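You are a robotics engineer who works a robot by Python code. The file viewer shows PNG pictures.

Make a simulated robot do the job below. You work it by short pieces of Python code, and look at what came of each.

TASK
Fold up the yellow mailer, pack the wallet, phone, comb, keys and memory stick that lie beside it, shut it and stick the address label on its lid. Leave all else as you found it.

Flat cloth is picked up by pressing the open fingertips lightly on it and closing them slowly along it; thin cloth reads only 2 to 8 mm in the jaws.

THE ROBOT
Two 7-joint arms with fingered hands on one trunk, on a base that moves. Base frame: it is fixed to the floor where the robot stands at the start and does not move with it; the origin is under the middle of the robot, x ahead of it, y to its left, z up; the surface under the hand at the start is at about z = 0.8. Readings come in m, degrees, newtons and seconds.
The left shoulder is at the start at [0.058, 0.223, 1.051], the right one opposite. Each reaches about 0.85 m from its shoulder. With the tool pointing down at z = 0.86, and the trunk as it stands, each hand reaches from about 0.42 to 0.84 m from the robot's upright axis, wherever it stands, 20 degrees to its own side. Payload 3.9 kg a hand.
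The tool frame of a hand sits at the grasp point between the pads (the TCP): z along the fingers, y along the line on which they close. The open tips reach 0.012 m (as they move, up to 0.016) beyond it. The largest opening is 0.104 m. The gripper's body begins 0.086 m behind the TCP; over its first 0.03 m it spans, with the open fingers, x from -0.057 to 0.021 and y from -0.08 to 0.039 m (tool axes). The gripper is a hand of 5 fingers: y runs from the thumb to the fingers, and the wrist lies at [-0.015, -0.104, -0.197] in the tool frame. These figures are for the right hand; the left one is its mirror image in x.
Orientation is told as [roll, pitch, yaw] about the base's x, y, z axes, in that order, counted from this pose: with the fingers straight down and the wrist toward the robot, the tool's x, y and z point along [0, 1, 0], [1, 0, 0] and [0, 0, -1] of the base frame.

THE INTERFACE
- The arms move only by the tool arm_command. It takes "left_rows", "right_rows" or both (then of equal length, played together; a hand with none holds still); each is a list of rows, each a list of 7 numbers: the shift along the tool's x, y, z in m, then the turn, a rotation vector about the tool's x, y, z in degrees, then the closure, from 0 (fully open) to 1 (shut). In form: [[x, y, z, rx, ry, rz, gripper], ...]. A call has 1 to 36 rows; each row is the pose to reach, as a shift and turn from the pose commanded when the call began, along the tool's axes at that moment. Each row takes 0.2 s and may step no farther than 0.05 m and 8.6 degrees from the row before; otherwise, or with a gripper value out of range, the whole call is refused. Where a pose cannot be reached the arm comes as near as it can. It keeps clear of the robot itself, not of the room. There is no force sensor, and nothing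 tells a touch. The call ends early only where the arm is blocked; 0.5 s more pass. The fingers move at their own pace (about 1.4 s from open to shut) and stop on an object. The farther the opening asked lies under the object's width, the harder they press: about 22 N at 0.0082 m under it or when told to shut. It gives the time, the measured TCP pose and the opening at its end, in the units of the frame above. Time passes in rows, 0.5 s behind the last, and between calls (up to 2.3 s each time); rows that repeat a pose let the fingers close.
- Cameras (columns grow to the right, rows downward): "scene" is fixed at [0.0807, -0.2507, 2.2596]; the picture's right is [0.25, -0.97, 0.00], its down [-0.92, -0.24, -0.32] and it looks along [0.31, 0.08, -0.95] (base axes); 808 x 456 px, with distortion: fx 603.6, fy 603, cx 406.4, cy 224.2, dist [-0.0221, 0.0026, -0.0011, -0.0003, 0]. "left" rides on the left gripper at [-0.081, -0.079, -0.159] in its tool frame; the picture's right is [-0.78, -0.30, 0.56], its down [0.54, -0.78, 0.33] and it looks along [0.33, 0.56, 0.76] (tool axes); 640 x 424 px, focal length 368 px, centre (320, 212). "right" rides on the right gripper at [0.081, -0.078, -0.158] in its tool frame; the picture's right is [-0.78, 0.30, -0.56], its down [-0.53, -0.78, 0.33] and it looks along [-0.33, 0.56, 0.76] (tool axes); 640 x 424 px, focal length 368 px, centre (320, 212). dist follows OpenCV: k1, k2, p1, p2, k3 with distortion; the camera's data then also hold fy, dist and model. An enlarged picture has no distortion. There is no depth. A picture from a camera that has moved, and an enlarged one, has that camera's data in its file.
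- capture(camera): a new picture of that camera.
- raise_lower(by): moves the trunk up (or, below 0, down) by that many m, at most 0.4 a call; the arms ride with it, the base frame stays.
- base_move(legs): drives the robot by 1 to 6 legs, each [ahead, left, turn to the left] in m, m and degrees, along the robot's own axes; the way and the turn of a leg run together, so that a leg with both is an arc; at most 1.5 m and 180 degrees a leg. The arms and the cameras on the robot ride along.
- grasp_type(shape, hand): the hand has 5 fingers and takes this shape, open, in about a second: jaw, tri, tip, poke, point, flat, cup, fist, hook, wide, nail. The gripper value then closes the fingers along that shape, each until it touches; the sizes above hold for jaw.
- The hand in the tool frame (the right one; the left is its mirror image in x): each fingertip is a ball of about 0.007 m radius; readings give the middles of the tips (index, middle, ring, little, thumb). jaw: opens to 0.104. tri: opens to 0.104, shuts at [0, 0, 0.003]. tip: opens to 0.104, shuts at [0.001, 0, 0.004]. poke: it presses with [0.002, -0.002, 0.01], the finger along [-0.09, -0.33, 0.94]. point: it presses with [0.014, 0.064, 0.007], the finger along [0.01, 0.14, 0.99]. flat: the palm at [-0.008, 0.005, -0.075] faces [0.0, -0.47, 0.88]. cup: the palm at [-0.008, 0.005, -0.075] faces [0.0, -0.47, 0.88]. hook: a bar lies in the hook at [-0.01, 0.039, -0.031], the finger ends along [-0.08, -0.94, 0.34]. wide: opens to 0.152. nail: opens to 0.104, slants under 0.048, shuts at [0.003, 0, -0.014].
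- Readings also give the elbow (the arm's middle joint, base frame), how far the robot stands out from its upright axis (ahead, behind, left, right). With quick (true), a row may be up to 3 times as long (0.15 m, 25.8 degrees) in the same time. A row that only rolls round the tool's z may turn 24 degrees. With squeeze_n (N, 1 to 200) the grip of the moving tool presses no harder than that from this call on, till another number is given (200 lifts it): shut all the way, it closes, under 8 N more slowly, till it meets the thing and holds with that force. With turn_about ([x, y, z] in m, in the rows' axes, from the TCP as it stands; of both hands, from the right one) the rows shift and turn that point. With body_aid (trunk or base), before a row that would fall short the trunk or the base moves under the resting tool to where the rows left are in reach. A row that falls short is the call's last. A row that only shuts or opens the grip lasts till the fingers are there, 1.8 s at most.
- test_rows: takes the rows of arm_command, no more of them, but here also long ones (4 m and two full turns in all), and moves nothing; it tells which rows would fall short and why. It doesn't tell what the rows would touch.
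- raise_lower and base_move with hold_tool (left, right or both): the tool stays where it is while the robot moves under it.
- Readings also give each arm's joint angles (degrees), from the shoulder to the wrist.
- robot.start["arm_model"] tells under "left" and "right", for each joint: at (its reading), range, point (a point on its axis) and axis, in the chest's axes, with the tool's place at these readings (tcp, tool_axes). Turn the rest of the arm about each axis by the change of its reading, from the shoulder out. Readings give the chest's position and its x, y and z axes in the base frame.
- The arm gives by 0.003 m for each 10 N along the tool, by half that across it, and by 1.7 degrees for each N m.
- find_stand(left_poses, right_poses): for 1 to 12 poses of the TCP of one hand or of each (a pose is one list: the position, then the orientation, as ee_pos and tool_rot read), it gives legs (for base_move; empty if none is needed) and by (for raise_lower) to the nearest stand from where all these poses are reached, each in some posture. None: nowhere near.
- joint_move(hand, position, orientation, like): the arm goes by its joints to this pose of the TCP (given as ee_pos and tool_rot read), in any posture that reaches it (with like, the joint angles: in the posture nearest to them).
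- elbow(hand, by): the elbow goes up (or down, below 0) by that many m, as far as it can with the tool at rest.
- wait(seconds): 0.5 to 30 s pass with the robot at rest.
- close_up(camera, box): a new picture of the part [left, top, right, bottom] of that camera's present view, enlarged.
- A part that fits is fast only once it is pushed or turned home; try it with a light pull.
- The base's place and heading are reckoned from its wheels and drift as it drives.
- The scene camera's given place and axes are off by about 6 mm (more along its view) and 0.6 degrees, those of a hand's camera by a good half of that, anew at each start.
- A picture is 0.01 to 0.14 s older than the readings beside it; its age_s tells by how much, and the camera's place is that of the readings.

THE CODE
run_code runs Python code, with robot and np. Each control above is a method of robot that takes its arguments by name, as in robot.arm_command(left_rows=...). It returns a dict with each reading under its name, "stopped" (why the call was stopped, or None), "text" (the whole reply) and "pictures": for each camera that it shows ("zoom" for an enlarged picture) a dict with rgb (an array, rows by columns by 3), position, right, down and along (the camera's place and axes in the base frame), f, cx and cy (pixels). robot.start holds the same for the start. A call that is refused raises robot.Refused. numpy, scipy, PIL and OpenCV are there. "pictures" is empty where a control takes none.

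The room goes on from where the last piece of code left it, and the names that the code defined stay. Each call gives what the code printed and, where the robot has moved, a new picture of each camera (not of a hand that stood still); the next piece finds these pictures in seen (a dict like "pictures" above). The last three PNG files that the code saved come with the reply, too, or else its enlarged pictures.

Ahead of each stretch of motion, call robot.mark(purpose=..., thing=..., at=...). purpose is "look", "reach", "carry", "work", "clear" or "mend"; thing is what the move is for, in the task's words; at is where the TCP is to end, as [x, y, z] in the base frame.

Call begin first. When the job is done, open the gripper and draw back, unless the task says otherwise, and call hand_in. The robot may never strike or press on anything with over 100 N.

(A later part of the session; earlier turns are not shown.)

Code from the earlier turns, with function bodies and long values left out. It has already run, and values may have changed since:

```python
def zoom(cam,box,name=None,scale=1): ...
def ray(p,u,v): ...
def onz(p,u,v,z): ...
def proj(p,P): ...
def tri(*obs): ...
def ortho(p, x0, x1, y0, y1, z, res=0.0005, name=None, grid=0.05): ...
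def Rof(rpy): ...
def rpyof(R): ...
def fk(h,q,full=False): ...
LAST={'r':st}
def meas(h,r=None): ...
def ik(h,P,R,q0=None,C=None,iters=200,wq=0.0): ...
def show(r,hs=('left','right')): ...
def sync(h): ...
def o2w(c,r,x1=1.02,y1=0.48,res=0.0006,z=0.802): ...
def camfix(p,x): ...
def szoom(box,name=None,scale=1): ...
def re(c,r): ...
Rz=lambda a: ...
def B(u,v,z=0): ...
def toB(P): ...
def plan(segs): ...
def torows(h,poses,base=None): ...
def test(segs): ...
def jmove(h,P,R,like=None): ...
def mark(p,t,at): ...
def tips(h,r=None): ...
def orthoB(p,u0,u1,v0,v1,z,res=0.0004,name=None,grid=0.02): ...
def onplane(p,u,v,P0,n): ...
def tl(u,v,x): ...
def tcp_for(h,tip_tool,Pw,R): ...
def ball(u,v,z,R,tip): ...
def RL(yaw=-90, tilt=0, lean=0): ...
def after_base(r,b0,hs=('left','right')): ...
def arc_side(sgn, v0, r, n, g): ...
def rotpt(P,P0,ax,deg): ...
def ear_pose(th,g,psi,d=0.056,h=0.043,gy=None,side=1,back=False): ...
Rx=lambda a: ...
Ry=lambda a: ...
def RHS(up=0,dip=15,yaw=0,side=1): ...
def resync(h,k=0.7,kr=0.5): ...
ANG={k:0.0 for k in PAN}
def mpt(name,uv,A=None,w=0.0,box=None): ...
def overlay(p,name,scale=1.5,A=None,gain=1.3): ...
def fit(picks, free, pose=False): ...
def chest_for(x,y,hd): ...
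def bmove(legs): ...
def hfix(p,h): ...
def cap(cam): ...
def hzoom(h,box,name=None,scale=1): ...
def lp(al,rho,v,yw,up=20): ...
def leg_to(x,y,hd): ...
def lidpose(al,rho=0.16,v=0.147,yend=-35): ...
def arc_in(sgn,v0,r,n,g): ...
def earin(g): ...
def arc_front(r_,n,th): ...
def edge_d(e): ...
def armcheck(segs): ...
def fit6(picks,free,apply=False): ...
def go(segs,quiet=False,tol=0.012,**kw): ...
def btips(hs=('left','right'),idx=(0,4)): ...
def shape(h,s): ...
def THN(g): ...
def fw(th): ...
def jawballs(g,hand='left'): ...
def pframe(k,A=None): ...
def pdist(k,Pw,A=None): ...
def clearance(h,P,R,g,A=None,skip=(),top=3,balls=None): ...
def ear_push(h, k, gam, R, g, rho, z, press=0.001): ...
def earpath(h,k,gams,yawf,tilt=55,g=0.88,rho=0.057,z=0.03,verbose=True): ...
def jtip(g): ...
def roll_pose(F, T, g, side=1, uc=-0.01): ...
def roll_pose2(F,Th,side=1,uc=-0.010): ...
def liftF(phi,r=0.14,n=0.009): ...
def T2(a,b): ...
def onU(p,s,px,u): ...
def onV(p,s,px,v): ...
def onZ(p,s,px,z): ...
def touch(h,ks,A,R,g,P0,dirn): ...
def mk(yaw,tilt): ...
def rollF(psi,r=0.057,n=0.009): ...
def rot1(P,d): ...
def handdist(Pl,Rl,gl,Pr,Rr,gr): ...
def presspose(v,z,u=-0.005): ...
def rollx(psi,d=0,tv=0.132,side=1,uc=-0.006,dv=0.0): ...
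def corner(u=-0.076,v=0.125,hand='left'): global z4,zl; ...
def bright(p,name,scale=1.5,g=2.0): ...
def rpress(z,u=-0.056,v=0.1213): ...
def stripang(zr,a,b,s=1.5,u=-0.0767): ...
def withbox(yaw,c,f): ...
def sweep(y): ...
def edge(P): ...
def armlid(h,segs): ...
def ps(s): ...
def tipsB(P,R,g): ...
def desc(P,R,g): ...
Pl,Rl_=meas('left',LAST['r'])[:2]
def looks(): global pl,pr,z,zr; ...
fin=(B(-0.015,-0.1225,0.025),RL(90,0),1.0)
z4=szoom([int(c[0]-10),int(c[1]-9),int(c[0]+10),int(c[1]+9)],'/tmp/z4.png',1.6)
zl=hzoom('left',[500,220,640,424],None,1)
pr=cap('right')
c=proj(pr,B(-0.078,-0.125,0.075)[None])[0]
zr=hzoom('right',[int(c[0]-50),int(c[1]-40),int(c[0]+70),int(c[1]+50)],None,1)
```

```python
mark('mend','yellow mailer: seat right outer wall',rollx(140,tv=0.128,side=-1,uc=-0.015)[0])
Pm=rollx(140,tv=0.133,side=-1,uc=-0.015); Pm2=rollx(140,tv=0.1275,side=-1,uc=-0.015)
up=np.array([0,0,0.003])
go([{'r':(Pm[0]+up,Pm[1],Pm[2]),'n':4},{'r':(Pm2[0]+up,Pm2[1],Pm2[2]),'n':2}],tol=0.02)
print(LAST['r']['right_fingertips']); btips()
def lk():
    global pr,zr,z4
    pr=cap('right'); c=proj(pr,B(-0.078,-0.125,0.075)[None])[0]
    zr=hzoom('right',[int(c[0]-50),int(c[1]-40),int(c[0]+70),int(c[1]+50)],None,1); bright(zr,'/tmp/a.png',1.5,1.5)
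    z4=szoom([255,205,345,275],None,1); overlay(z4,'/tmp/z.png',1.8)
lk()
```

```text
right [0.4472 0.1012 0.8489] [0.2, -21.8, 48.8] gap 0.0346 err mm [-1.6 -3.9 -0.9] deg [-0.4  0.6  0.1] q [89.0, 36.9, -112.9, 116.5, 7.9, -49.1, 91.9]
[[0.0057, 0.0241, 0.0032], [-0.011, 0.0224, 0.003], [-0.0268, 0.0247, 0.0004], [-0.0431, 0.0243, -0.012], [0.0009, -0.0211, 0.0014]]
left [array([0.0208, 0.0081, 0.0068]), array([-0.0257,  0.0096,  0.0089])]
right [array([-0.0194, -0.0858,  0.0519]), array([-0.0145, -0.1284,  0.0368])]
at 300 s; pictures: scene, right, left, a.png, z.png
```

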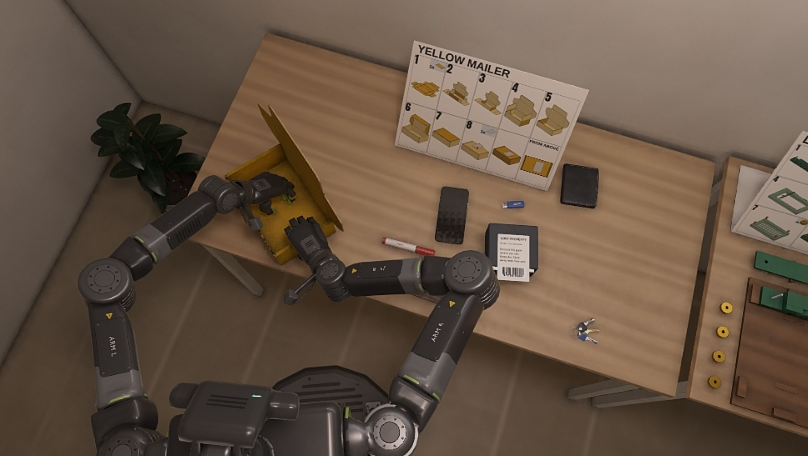

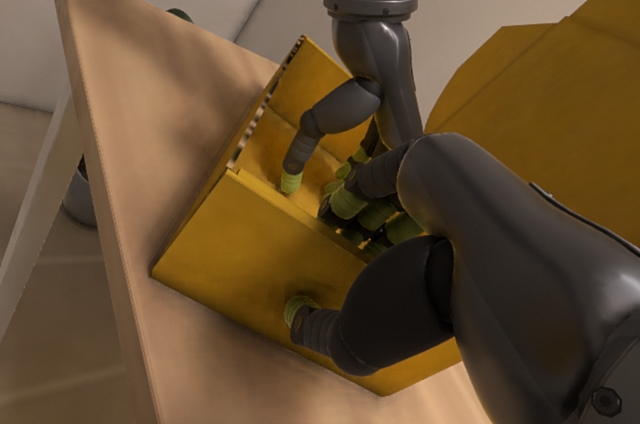

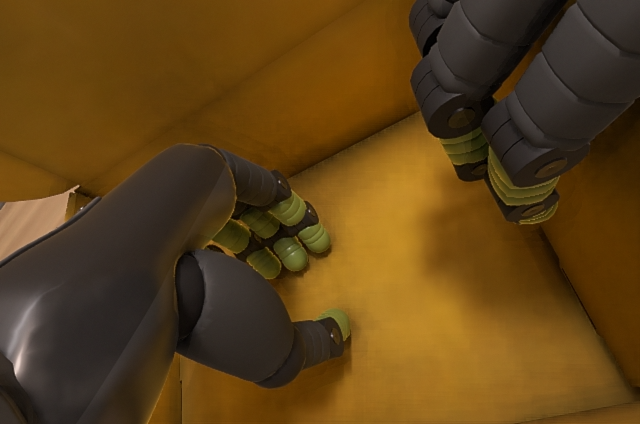

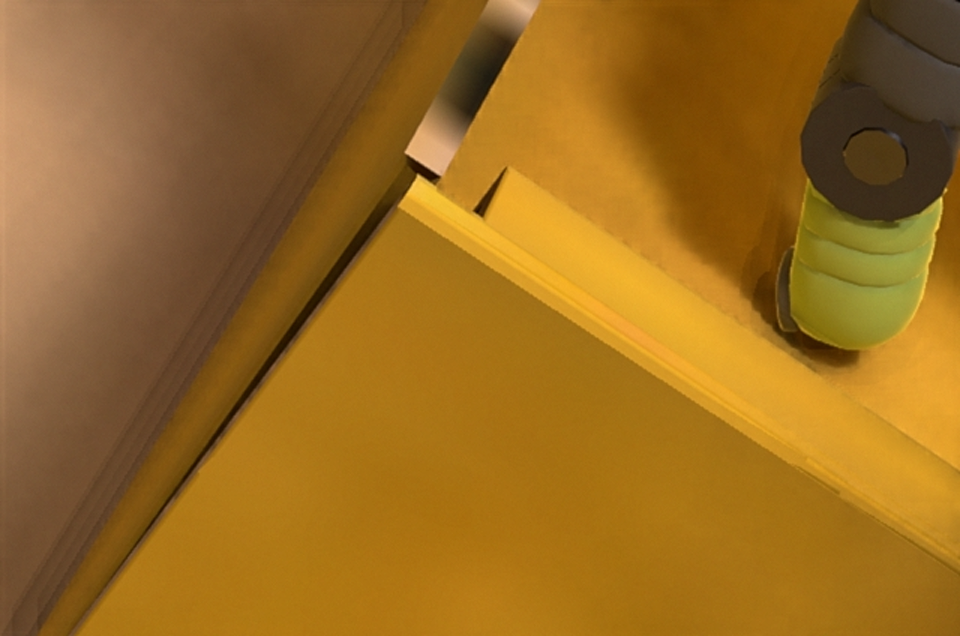

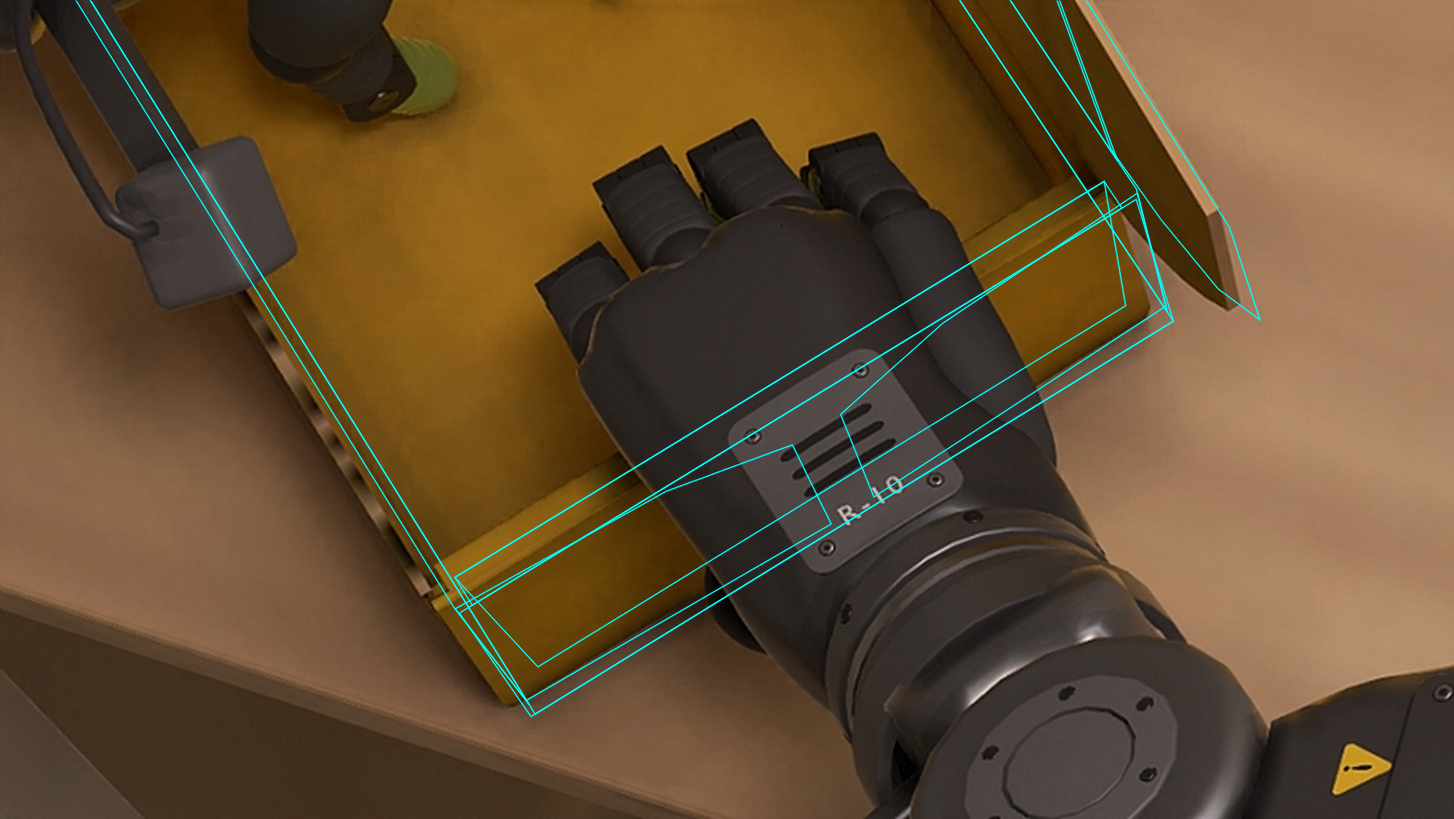

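```python
zl=hzoom('left',[520,220,640,424],None,1); bright(zl,'/tmp/b.png',2,2.0)
zl2=hzoom('left',[540,255,625,345],None,1); bright(zl2,'/tmp/a.png',2,2.5)
c=proj(cap('scene'),B(0.076,0.12,0.03)[None])[0]
z5=szoom([int(c[0]-40),int(c[1]-12),int(c[0]+15),int(c[1]+28)],None,1); bright(z5,'/tmp/z5.png',1.8,1.8)
```

```text
at 300 s; pictures: b.png, a.png, z5.png
```

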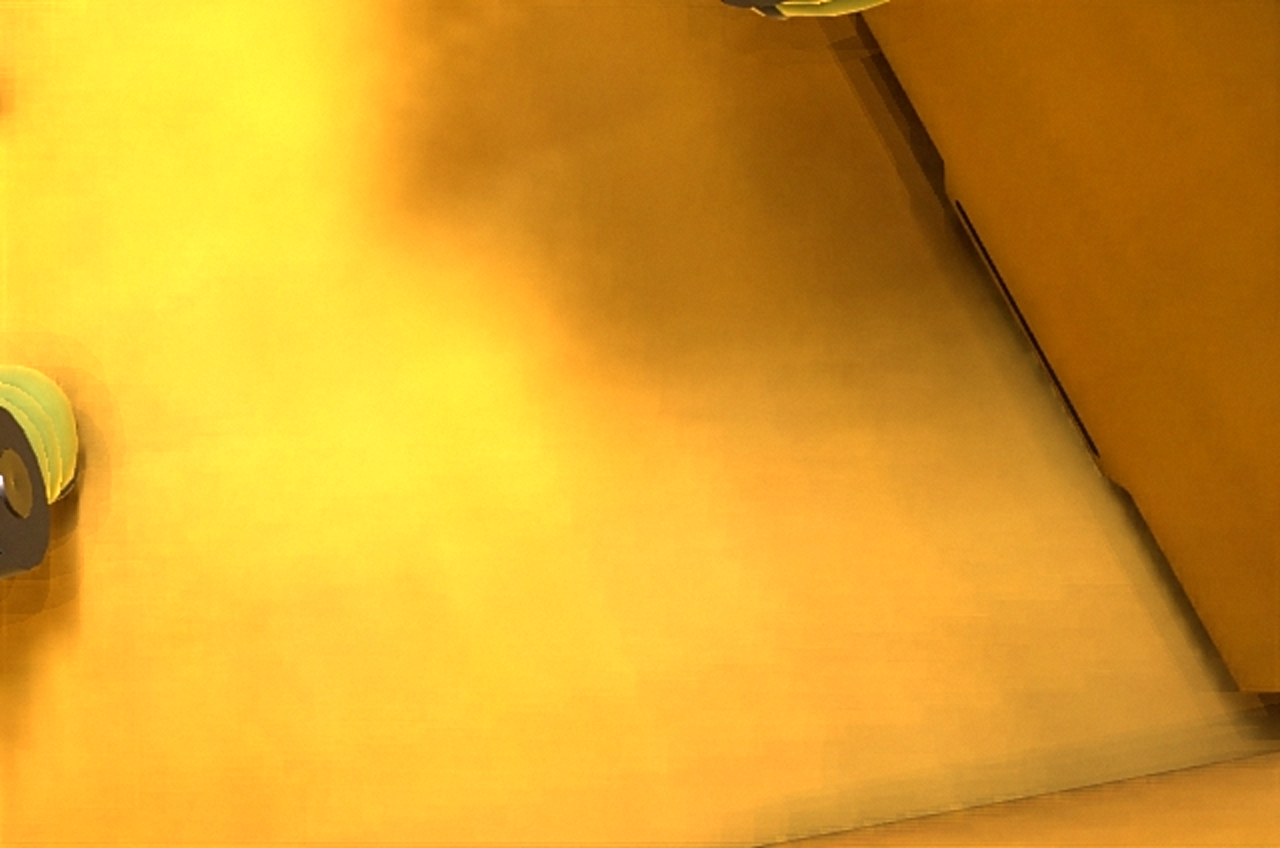

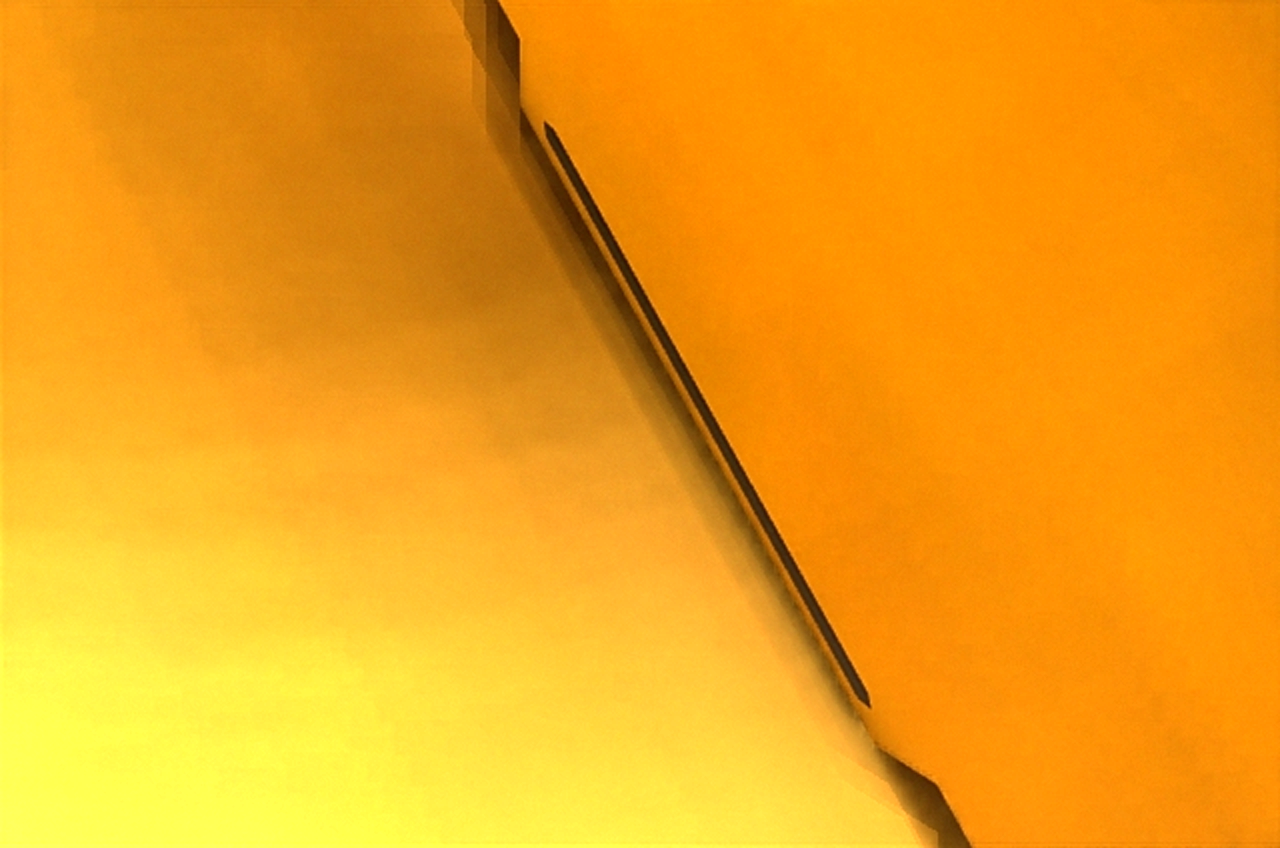

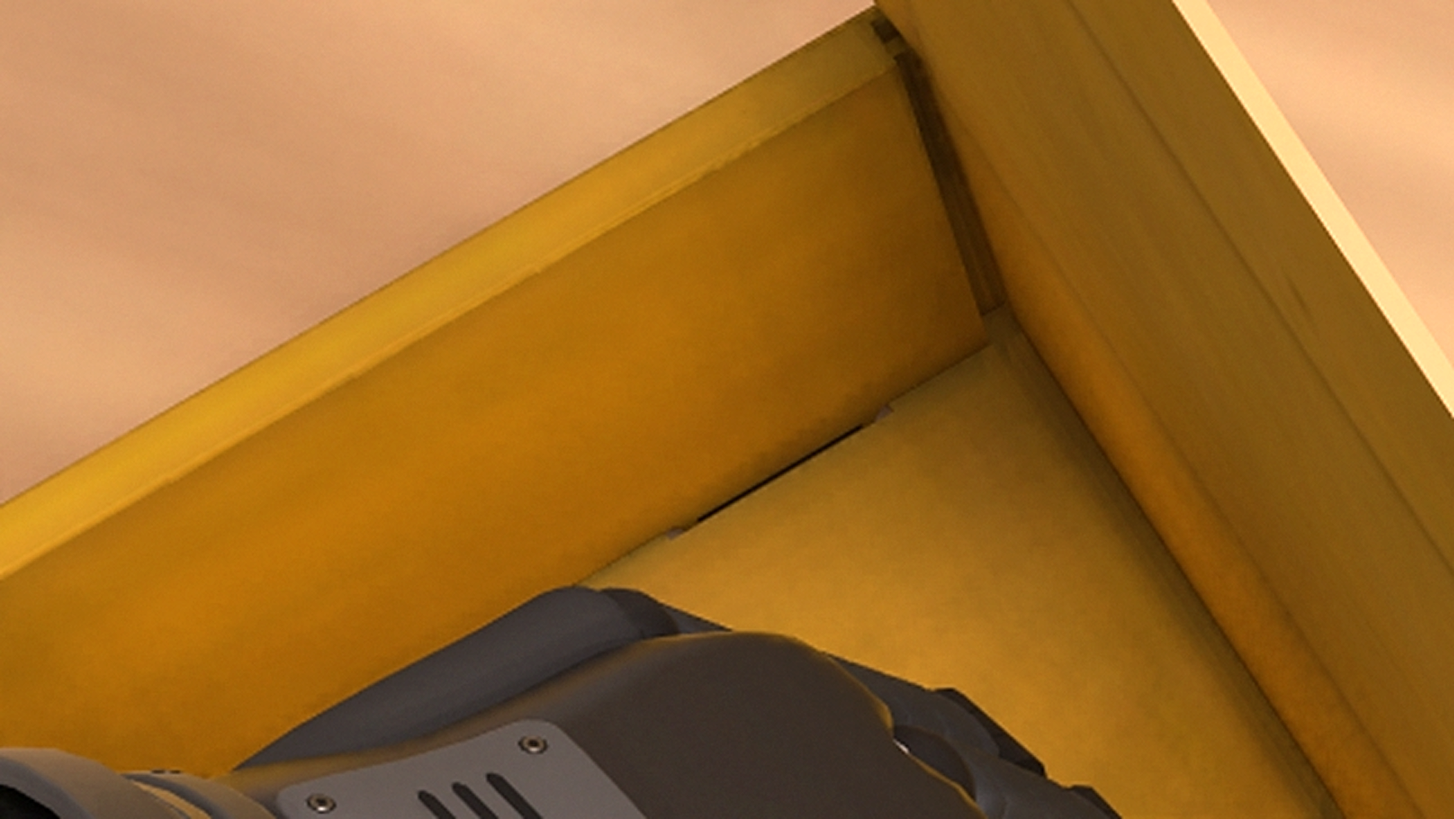

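```python
def thumbpose(tilt,v,z,g,ty=-0.011,uc=-0.015):
    R=RL(90,tilt); return (ball(uc,v,z,R,[0,ty,0.002]),R,g)
pA=thumbpose(-10,-0.1335,0.019,0.70,ty=-0.0236)
pB=thumbpose(-10,-0.1305,0.019,1.0)
pC=thumbpose(9,-0.1305,0.016,1.0)
A=dict(ANG); A.update(stR=90,inR=71)
for p,g in ((pA,0.7),(pB,0.72),(pC,0.75),(pC,0.9)):
    print(toB(p[0]).round(4),tipsB(p[0],p[1],g),clearance('right',p[0],p[1],g,A,skip=('eFR','eBR'),top=4))
    Pb,rb,nm=jawballs(g,'right'); W=p[0]+Pb@p[1].T; d=pdist('stR',W,A)[0]-rb; print('  strip',[(nm[i],round(d[i]*1000,1)) for i in np.argsort(d)[:3]], handdist(Pl,Rl_,0.66,p[0],p[1],g))
test([{'r':pA},{'r':pB},{'r':pC}]); print(armlid('right',[{'r':pA},{'r':pB},{'r':pC}]))
```

```text
[-0.015  -0.1099  0.0169] (array([-0.021 , -0.0883,  0.0095]), array([-0.015 , -0.1336,  0.0185])) [(-8.0, 'outR', 'q4'), (-8.0, 'stR', 'q4'), (-2.7, 'inR', 'q4'), (0.2, 'base', 't1')]
  strip [('q4', np.float64(-8.0)), ('p4', np.float64(4.7)), ('b', np.float64(25.4))] (np.float64(47.7), 'cam', 'b')
[-0.015  -0.1193  0.0191] (array([-0.021 , -0.0987,  0.0119]), array([-0.015 , -0.142 ,  0.0205])) [(-8.4, 'inR', 't2'), (0.3, 'outR', 'q4'), (0.3, 'stR', 'q4'), (2.6, 'base', 't1')]
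  strip [('q4', np.float64(0.3)), ('p4', np.float64(11.7)), ('m0', np.float64(18.5))] (np.float64(51.1), 'cam', 'b')
[-0.015  -0.1199  0.0197] (array([-0.021 , -0.0996,  0.0194]), array([-0.015 , -0.1403,  0.0139])) [(-8.6, 'inR', 't2'), (3.9, 'stR', 'm0'), (4.3, 'outR', 't4'), (9.8, 'base', 't4')]
  strip [('m0', np.float64(3.9)), ('m1', np.float64(3.9)), ('m2', np.float64(3.9))] (np.float64(62.5), 'cam', 'b')
[-0.015  -0.1199  0.0197] (array([-0.021 , -0.1074,  0.0181]), array([-0.015 , -0.1326,  0.0152])) [(-5.0, 'inR', 't3'), (-3.5, 'outR', 't4'), (3.9, 'stR', 'm0'), (6.1, 'base', 't4')]
  strip [('m0', np.float64(3.9)), ('m1', np.float64(3.9)), ('m2', np.float64(3.9))] (np.float64(62.5), 'cam', 'b')
8 rows: every row is in reach
right fingertips at the last pose, as now bent (base frame): [[0.451, 0.115, 0.825], [0.463, 0.103, 0.825], [0.476, 0.094, 0.828], [0.487, 0.082, 0.841], [0.426, 0.079, 0.82]]
((np.float64(0.08), 'flR', 3, array([ 0.4 , -0.22,  1.19])), array([  97.,   31., -120.,  112.,   27.,  -45.,   87.]))
at 300 s; pictures: scene
```

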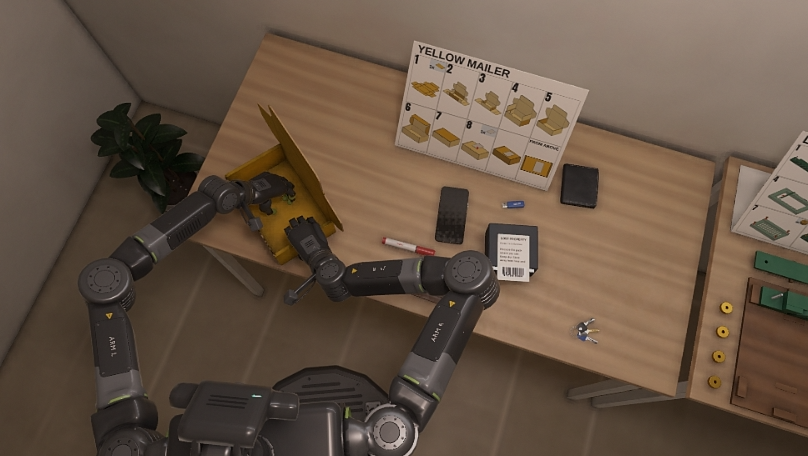

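```python
pB=thumbpose(-7,-0.1305,0.019,1.0); pC=thumbpose(10,-0.1305,0.016,1.0)
mid=(B(-0.015,-0.1145,0.035),RL(90,9),0.47)
sg=[{'r':mid,'n':2},{'r':(pB[0],pB[1],0.47),'n':2}]
for P,R,g in plan(sg)['right']: print(clearance('right',P,R,g,A,skip=('eFR','eBR'),top=2))
mark('work','yellow mailer: press right tabs home',pC[0])
go(sg+[{'r':pB,'n':1},{'r':pB,'n':2},{'r':pC,'n':6}],tol=0.02)
print(LAST['r']['right_fingertips']); btips()
zl=hzoom('left',[520,220,640,424],None,1); bright(zl,'/tmp/b.png',1.5,2.0)
pr=cap('right'); c=proj(pr,B(-0.078,-0.125,0.075)[None])[0]
zr=hzoom('right',[int(c[0]-50),int(c[1]-40),int(c[0]+70),int(c[1]+50)],None,1); bright(zr,'/tmp/a.png',1.5,1.5)
```

```text
[(2.6, 'outR', 't4'), (16.2, 'inR', 't1')]
[(13.2, 'outR', 't4'), (14.1, 'inR', 't1')]
[(7.6, 'inR', 't1'), (12.5, 'outR', 'q4')]
[(0.6, 'inR', 't1'), (2.7, 'base', 't1')]
right [0.4378 0.0906 0.8218] [0.3, -9.1, 49.1] gap 0.027 err mm [-1.4 -3.5 -1.1] deg [-0.5  0.8  0.3] q [95.9, 32.2, -118.8, 112.8, 26.9, -45.9, 85.7]
[[0.0058, 0.0291, 0.0036], [-0.0107, 0.0294, 0.0037], [-0.0279, 0.0293, -0.0001], [-0.0419, 0.031, -0.012], [0.0007, -0.0031, 0.0016]]
left [array([0.0206, 0.0086, 0.0069]), array([-0.0259,  0.0101,  0.009 ])]
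right [array([-0.0197, -0.0943,  0.0199]), array([-0.0144, -0.1263,  0.0167])]
at 307 s; pictures: scene, right, b.png, a.png
```

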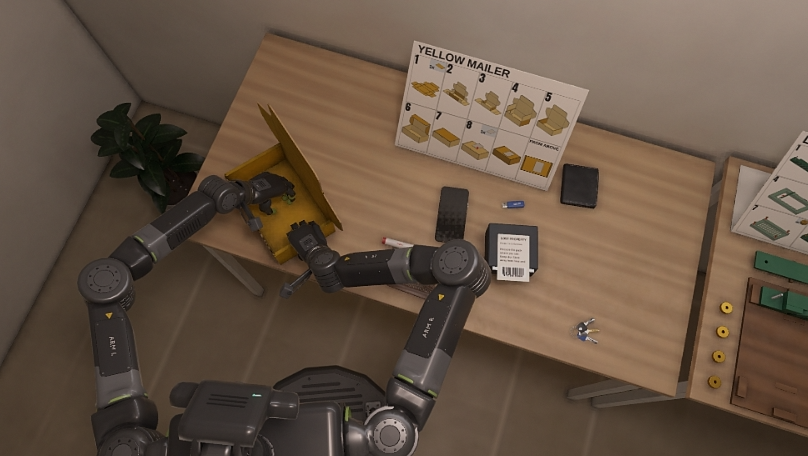

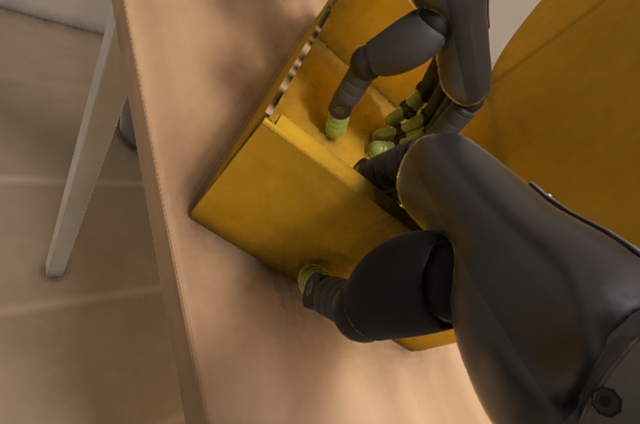

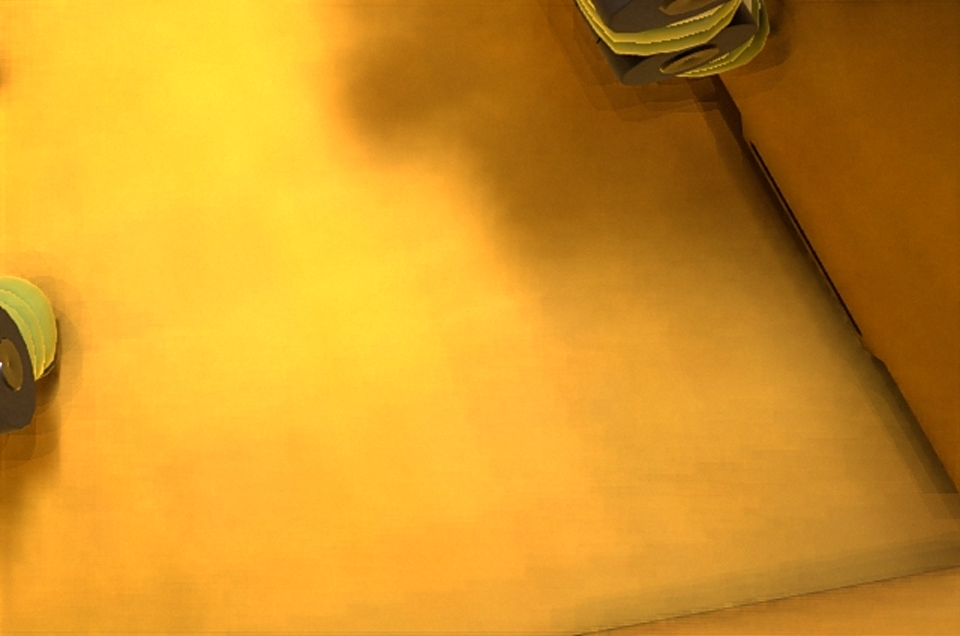

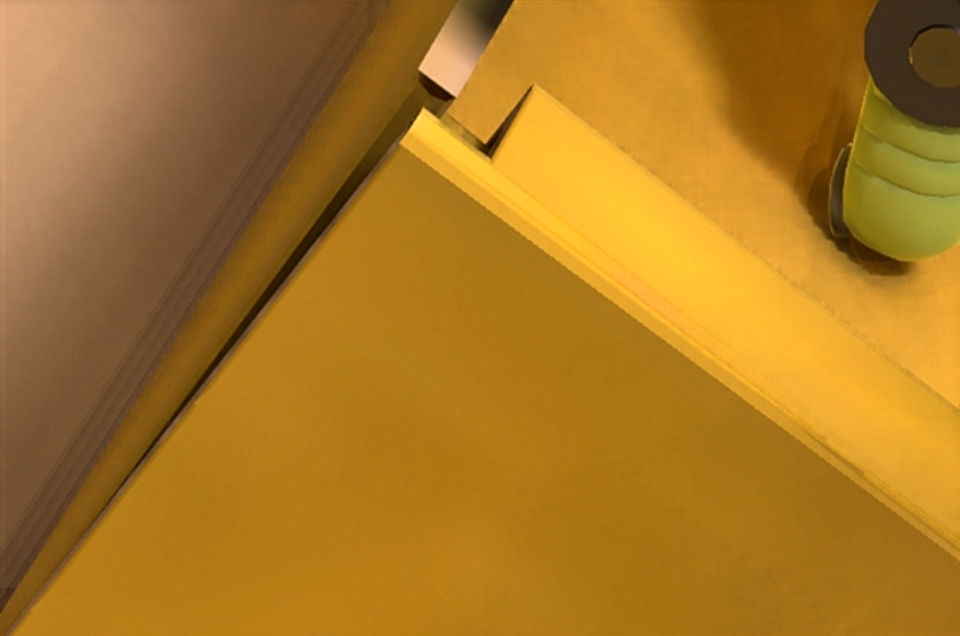

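```python
pD=thumbpose(10,-0.1385,0.0165,1.0)
go([{'r':pD,'n':4}],tol=0.02)
def st():
    global zl,pr,zr
    print(LAST['r']['right_fingertips']); btips()
    zl=hzoom('left',[520,220,640,424],None,1); bright(zl,'/tmp/b.png',1.5,2.0)
    pr=cap('right'); c=proj(pr,B(-0.078,-0.125,0.075)[None])[0]
    zr=hzoom('right',[int(c[0]-50),int(c[1]-45),int(c[0]+70),int(c[1]+45)],None,1); bright(zr,'/tmp/a.png',1.5,1.5)
st()
```

```text
right [0.4352 0.0876 0.8225] [0.2, -9.3, 49.0] gap 0.0234 err mm [ 1.3 -0.5 -0.9] deg [-0.4  0.6  0.2] q [95.8, 32.8, -119.3, 113.8, 25.6, -46.1, 86.6]
[[0.0056, 0.0279, 0.0037], [-0.0106, 0.0285, 0.0032], [-0.0267, 0.0284, -0.0006], [-0.0424, 0.0278, -0.0121], [0.0009, -0.0003, 0.0005]]
left [array([0.0216, 0.0069, 0.0081]), array([-0.0249,  0.0086,  0.0101])]
right [array([-0.0194, -0.0994,  0.0204]), array([-0.0146, -0.1277,  0.019 ])]
at 308 s; pictures: scene, right, b.png, a.png
```

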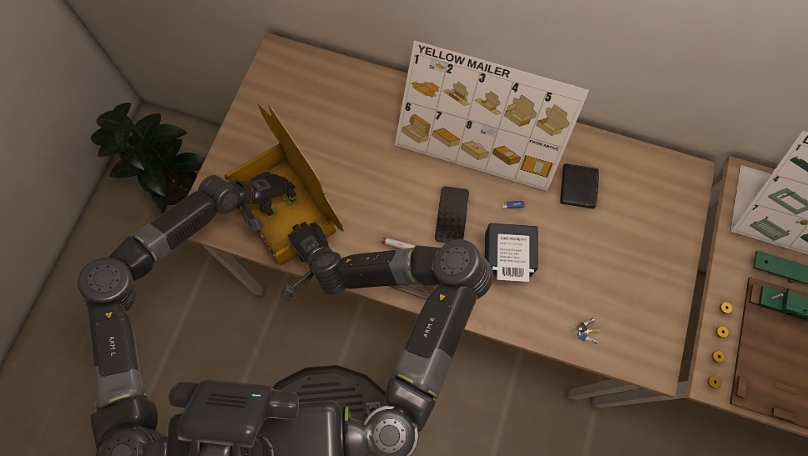

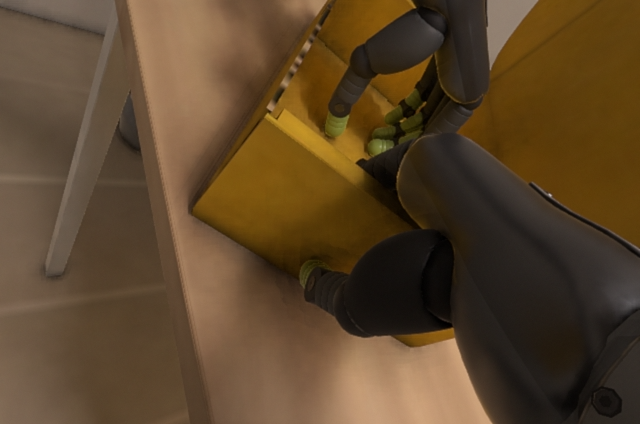

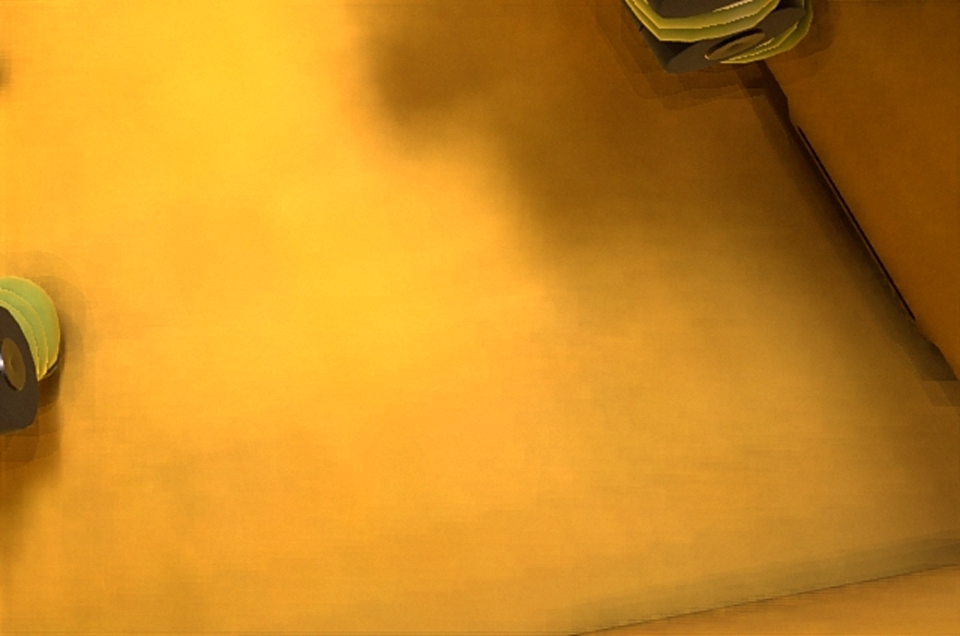

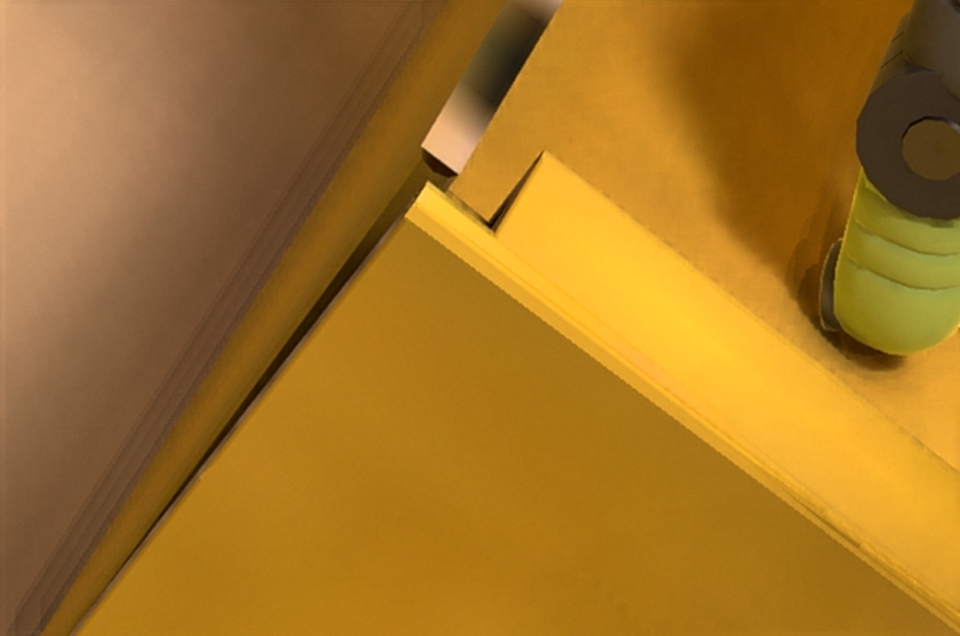

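```python
zr2=hzoom('right',[300,100,480,300],None,1); bright(zr2,'/tmp/a.png',1.8,2.0)
zl3=hzoom('left',[420,0,640,300],None,1); bright(zl3,'/tmp/b.png',1.8,2.0)
print(onZ(zl,1.5,(797,128),0.003),onZ(zl,1.5,(914,318),0.003))
```

```text
[-0.0316 -0.1007  0.003 ] [-0.0559 -0.1009  0.003 ]
at 308 s; pictures: a.png, b.png
```

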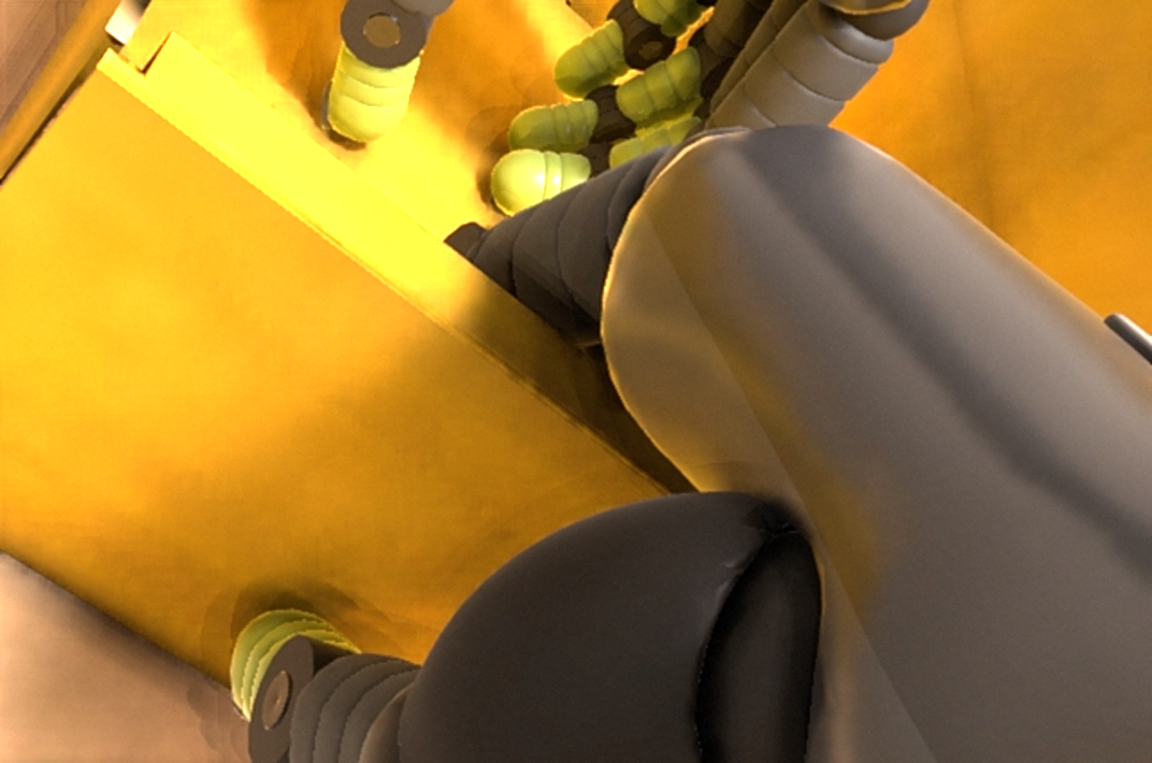

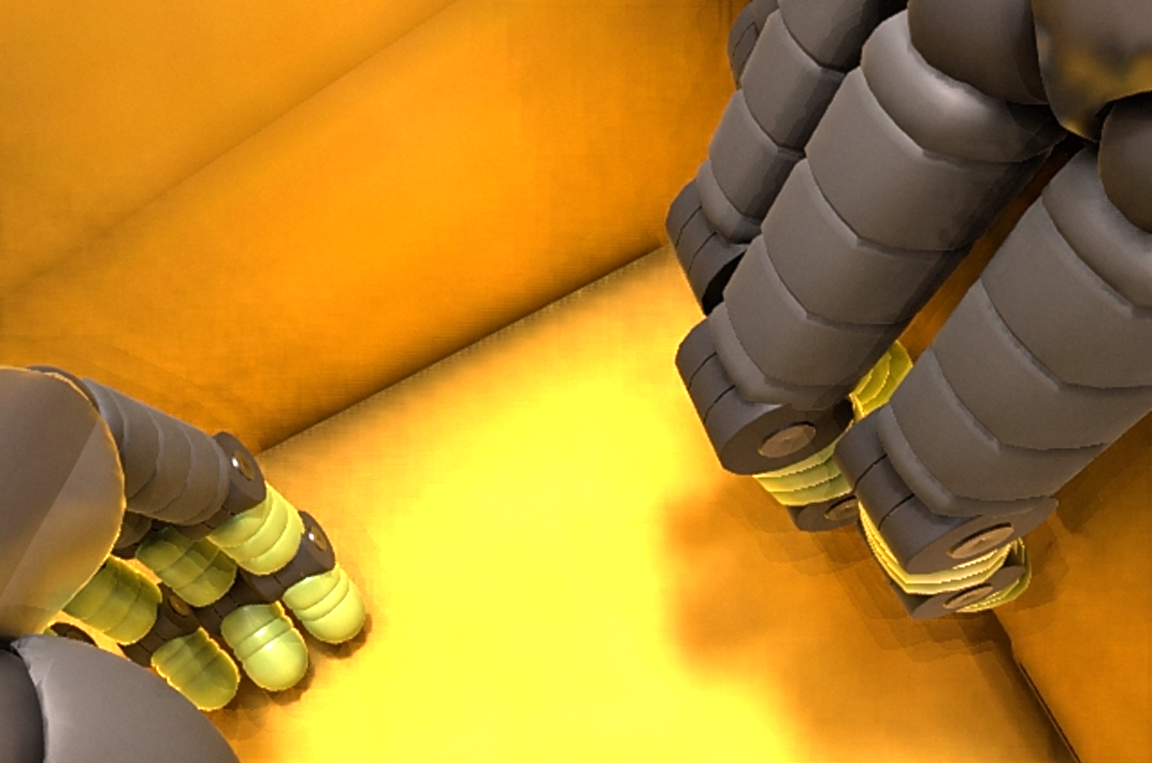

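```python
R=RL(90,5); pE=(ball(-0.015,-0.1115,0.0215,R,[0,0.028,0.0036]),R,1.0)
go([{'r':pE,'n':6}],tol=0.02)
st()
```

```text
right [0.4263 0.0809 0.8256] [0.1, -4.5, 48.9] gap 0.0183 err mm [ 0.1  1.6 -0. ] deg [-0.3  0.4  0.1] q [99.1, 31.7, -120.7, 114.0, 34.4, -46.2, 83.1]
[[0.0056, 0.0243, 0.0029], [-0.0113, 0.0245, 0.0034], [-0.0272, 0.0256, -0.001], [-0.0419, 0.0258, -0.0124], [0.001, 0.004, 0.001]]
left [array([0.0223, 0.0041, 0.0077]), array([-0.0253,  0.001 ,  0.0093])]
right [array([-0.0216, -0.114 ,  0.0216]), array([-0.017 , -0.1343,  0.0219])]
at 310 s; pictures: scene, right, b.png, a.png
```

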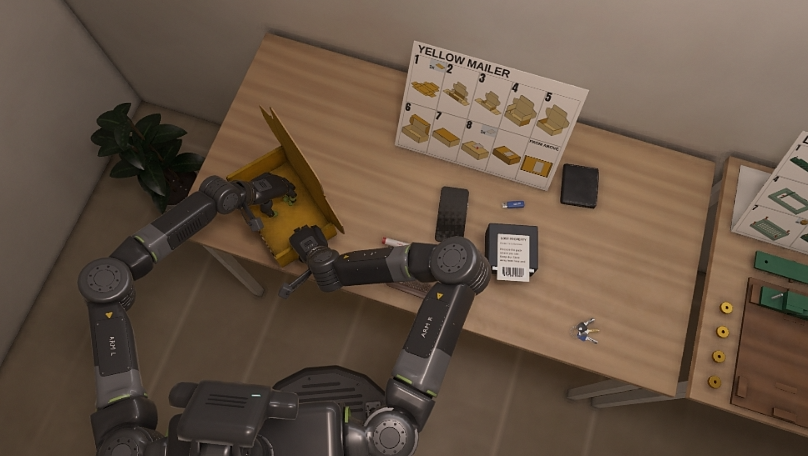

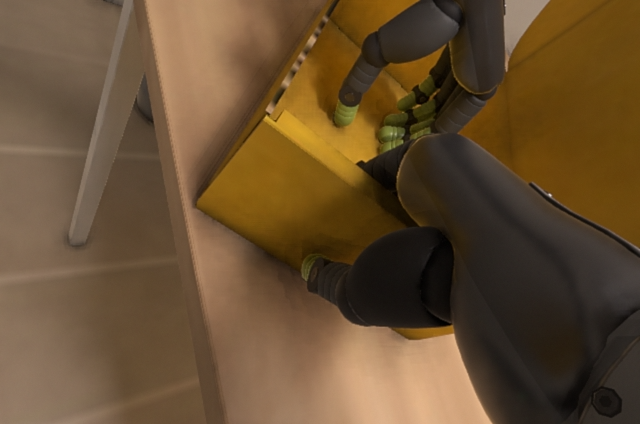

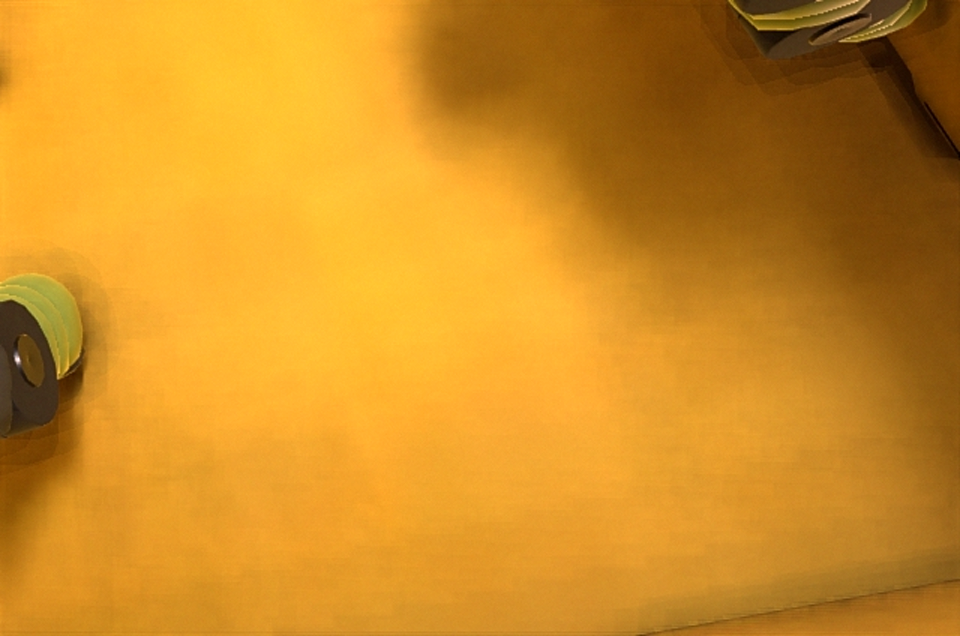

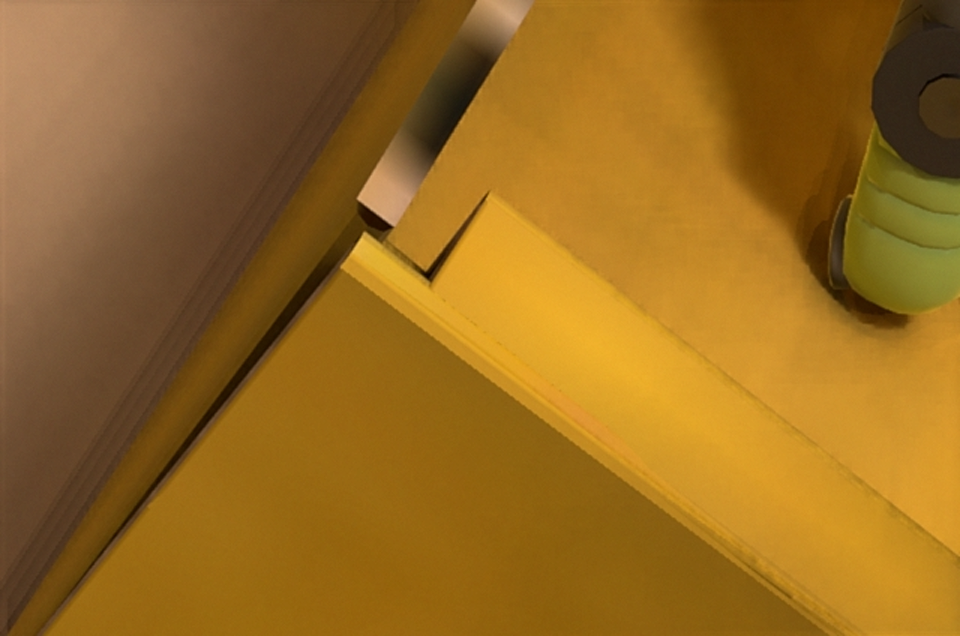

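```python
zl2=hzoom('left',[580,215,640,285],None,1); bright(zl2,'/tmp/a.png',1.8,3.0)
z4=szoom([255,205,345,275],None,1); overlay(z4,'/tmp/z.png',1.8)
print(onZ(zl,1.5,(922,103),0.003),onZ(zl,1.5,(958,150),0.003))
for px in [(490,193),(432,282),(365,232),(342,266),(358,200),(395,225)]:
    print(px,onZ(zr,1.5,px,0.0825).round(4))
```

```text
[-0.0319 -0.1174  0.003 ] [-0.0383 -0.1177  0.003 ]
(490, 193) [-0.0788 -0.1215  0.0825]
(432, 282) [-0.0792 -0.1297  0.0825]
(365, 232) [-0.0833 -0.1297  0.0825]
(342, 266) [-0.0834 -0.1327  0.0825]
(358, 200) [-0.0843 -0.1281  0.0825]
(395, 225) [-0.0822 -0.1279  0.0825]
at 310 s; pictures: a.png, z.png
```

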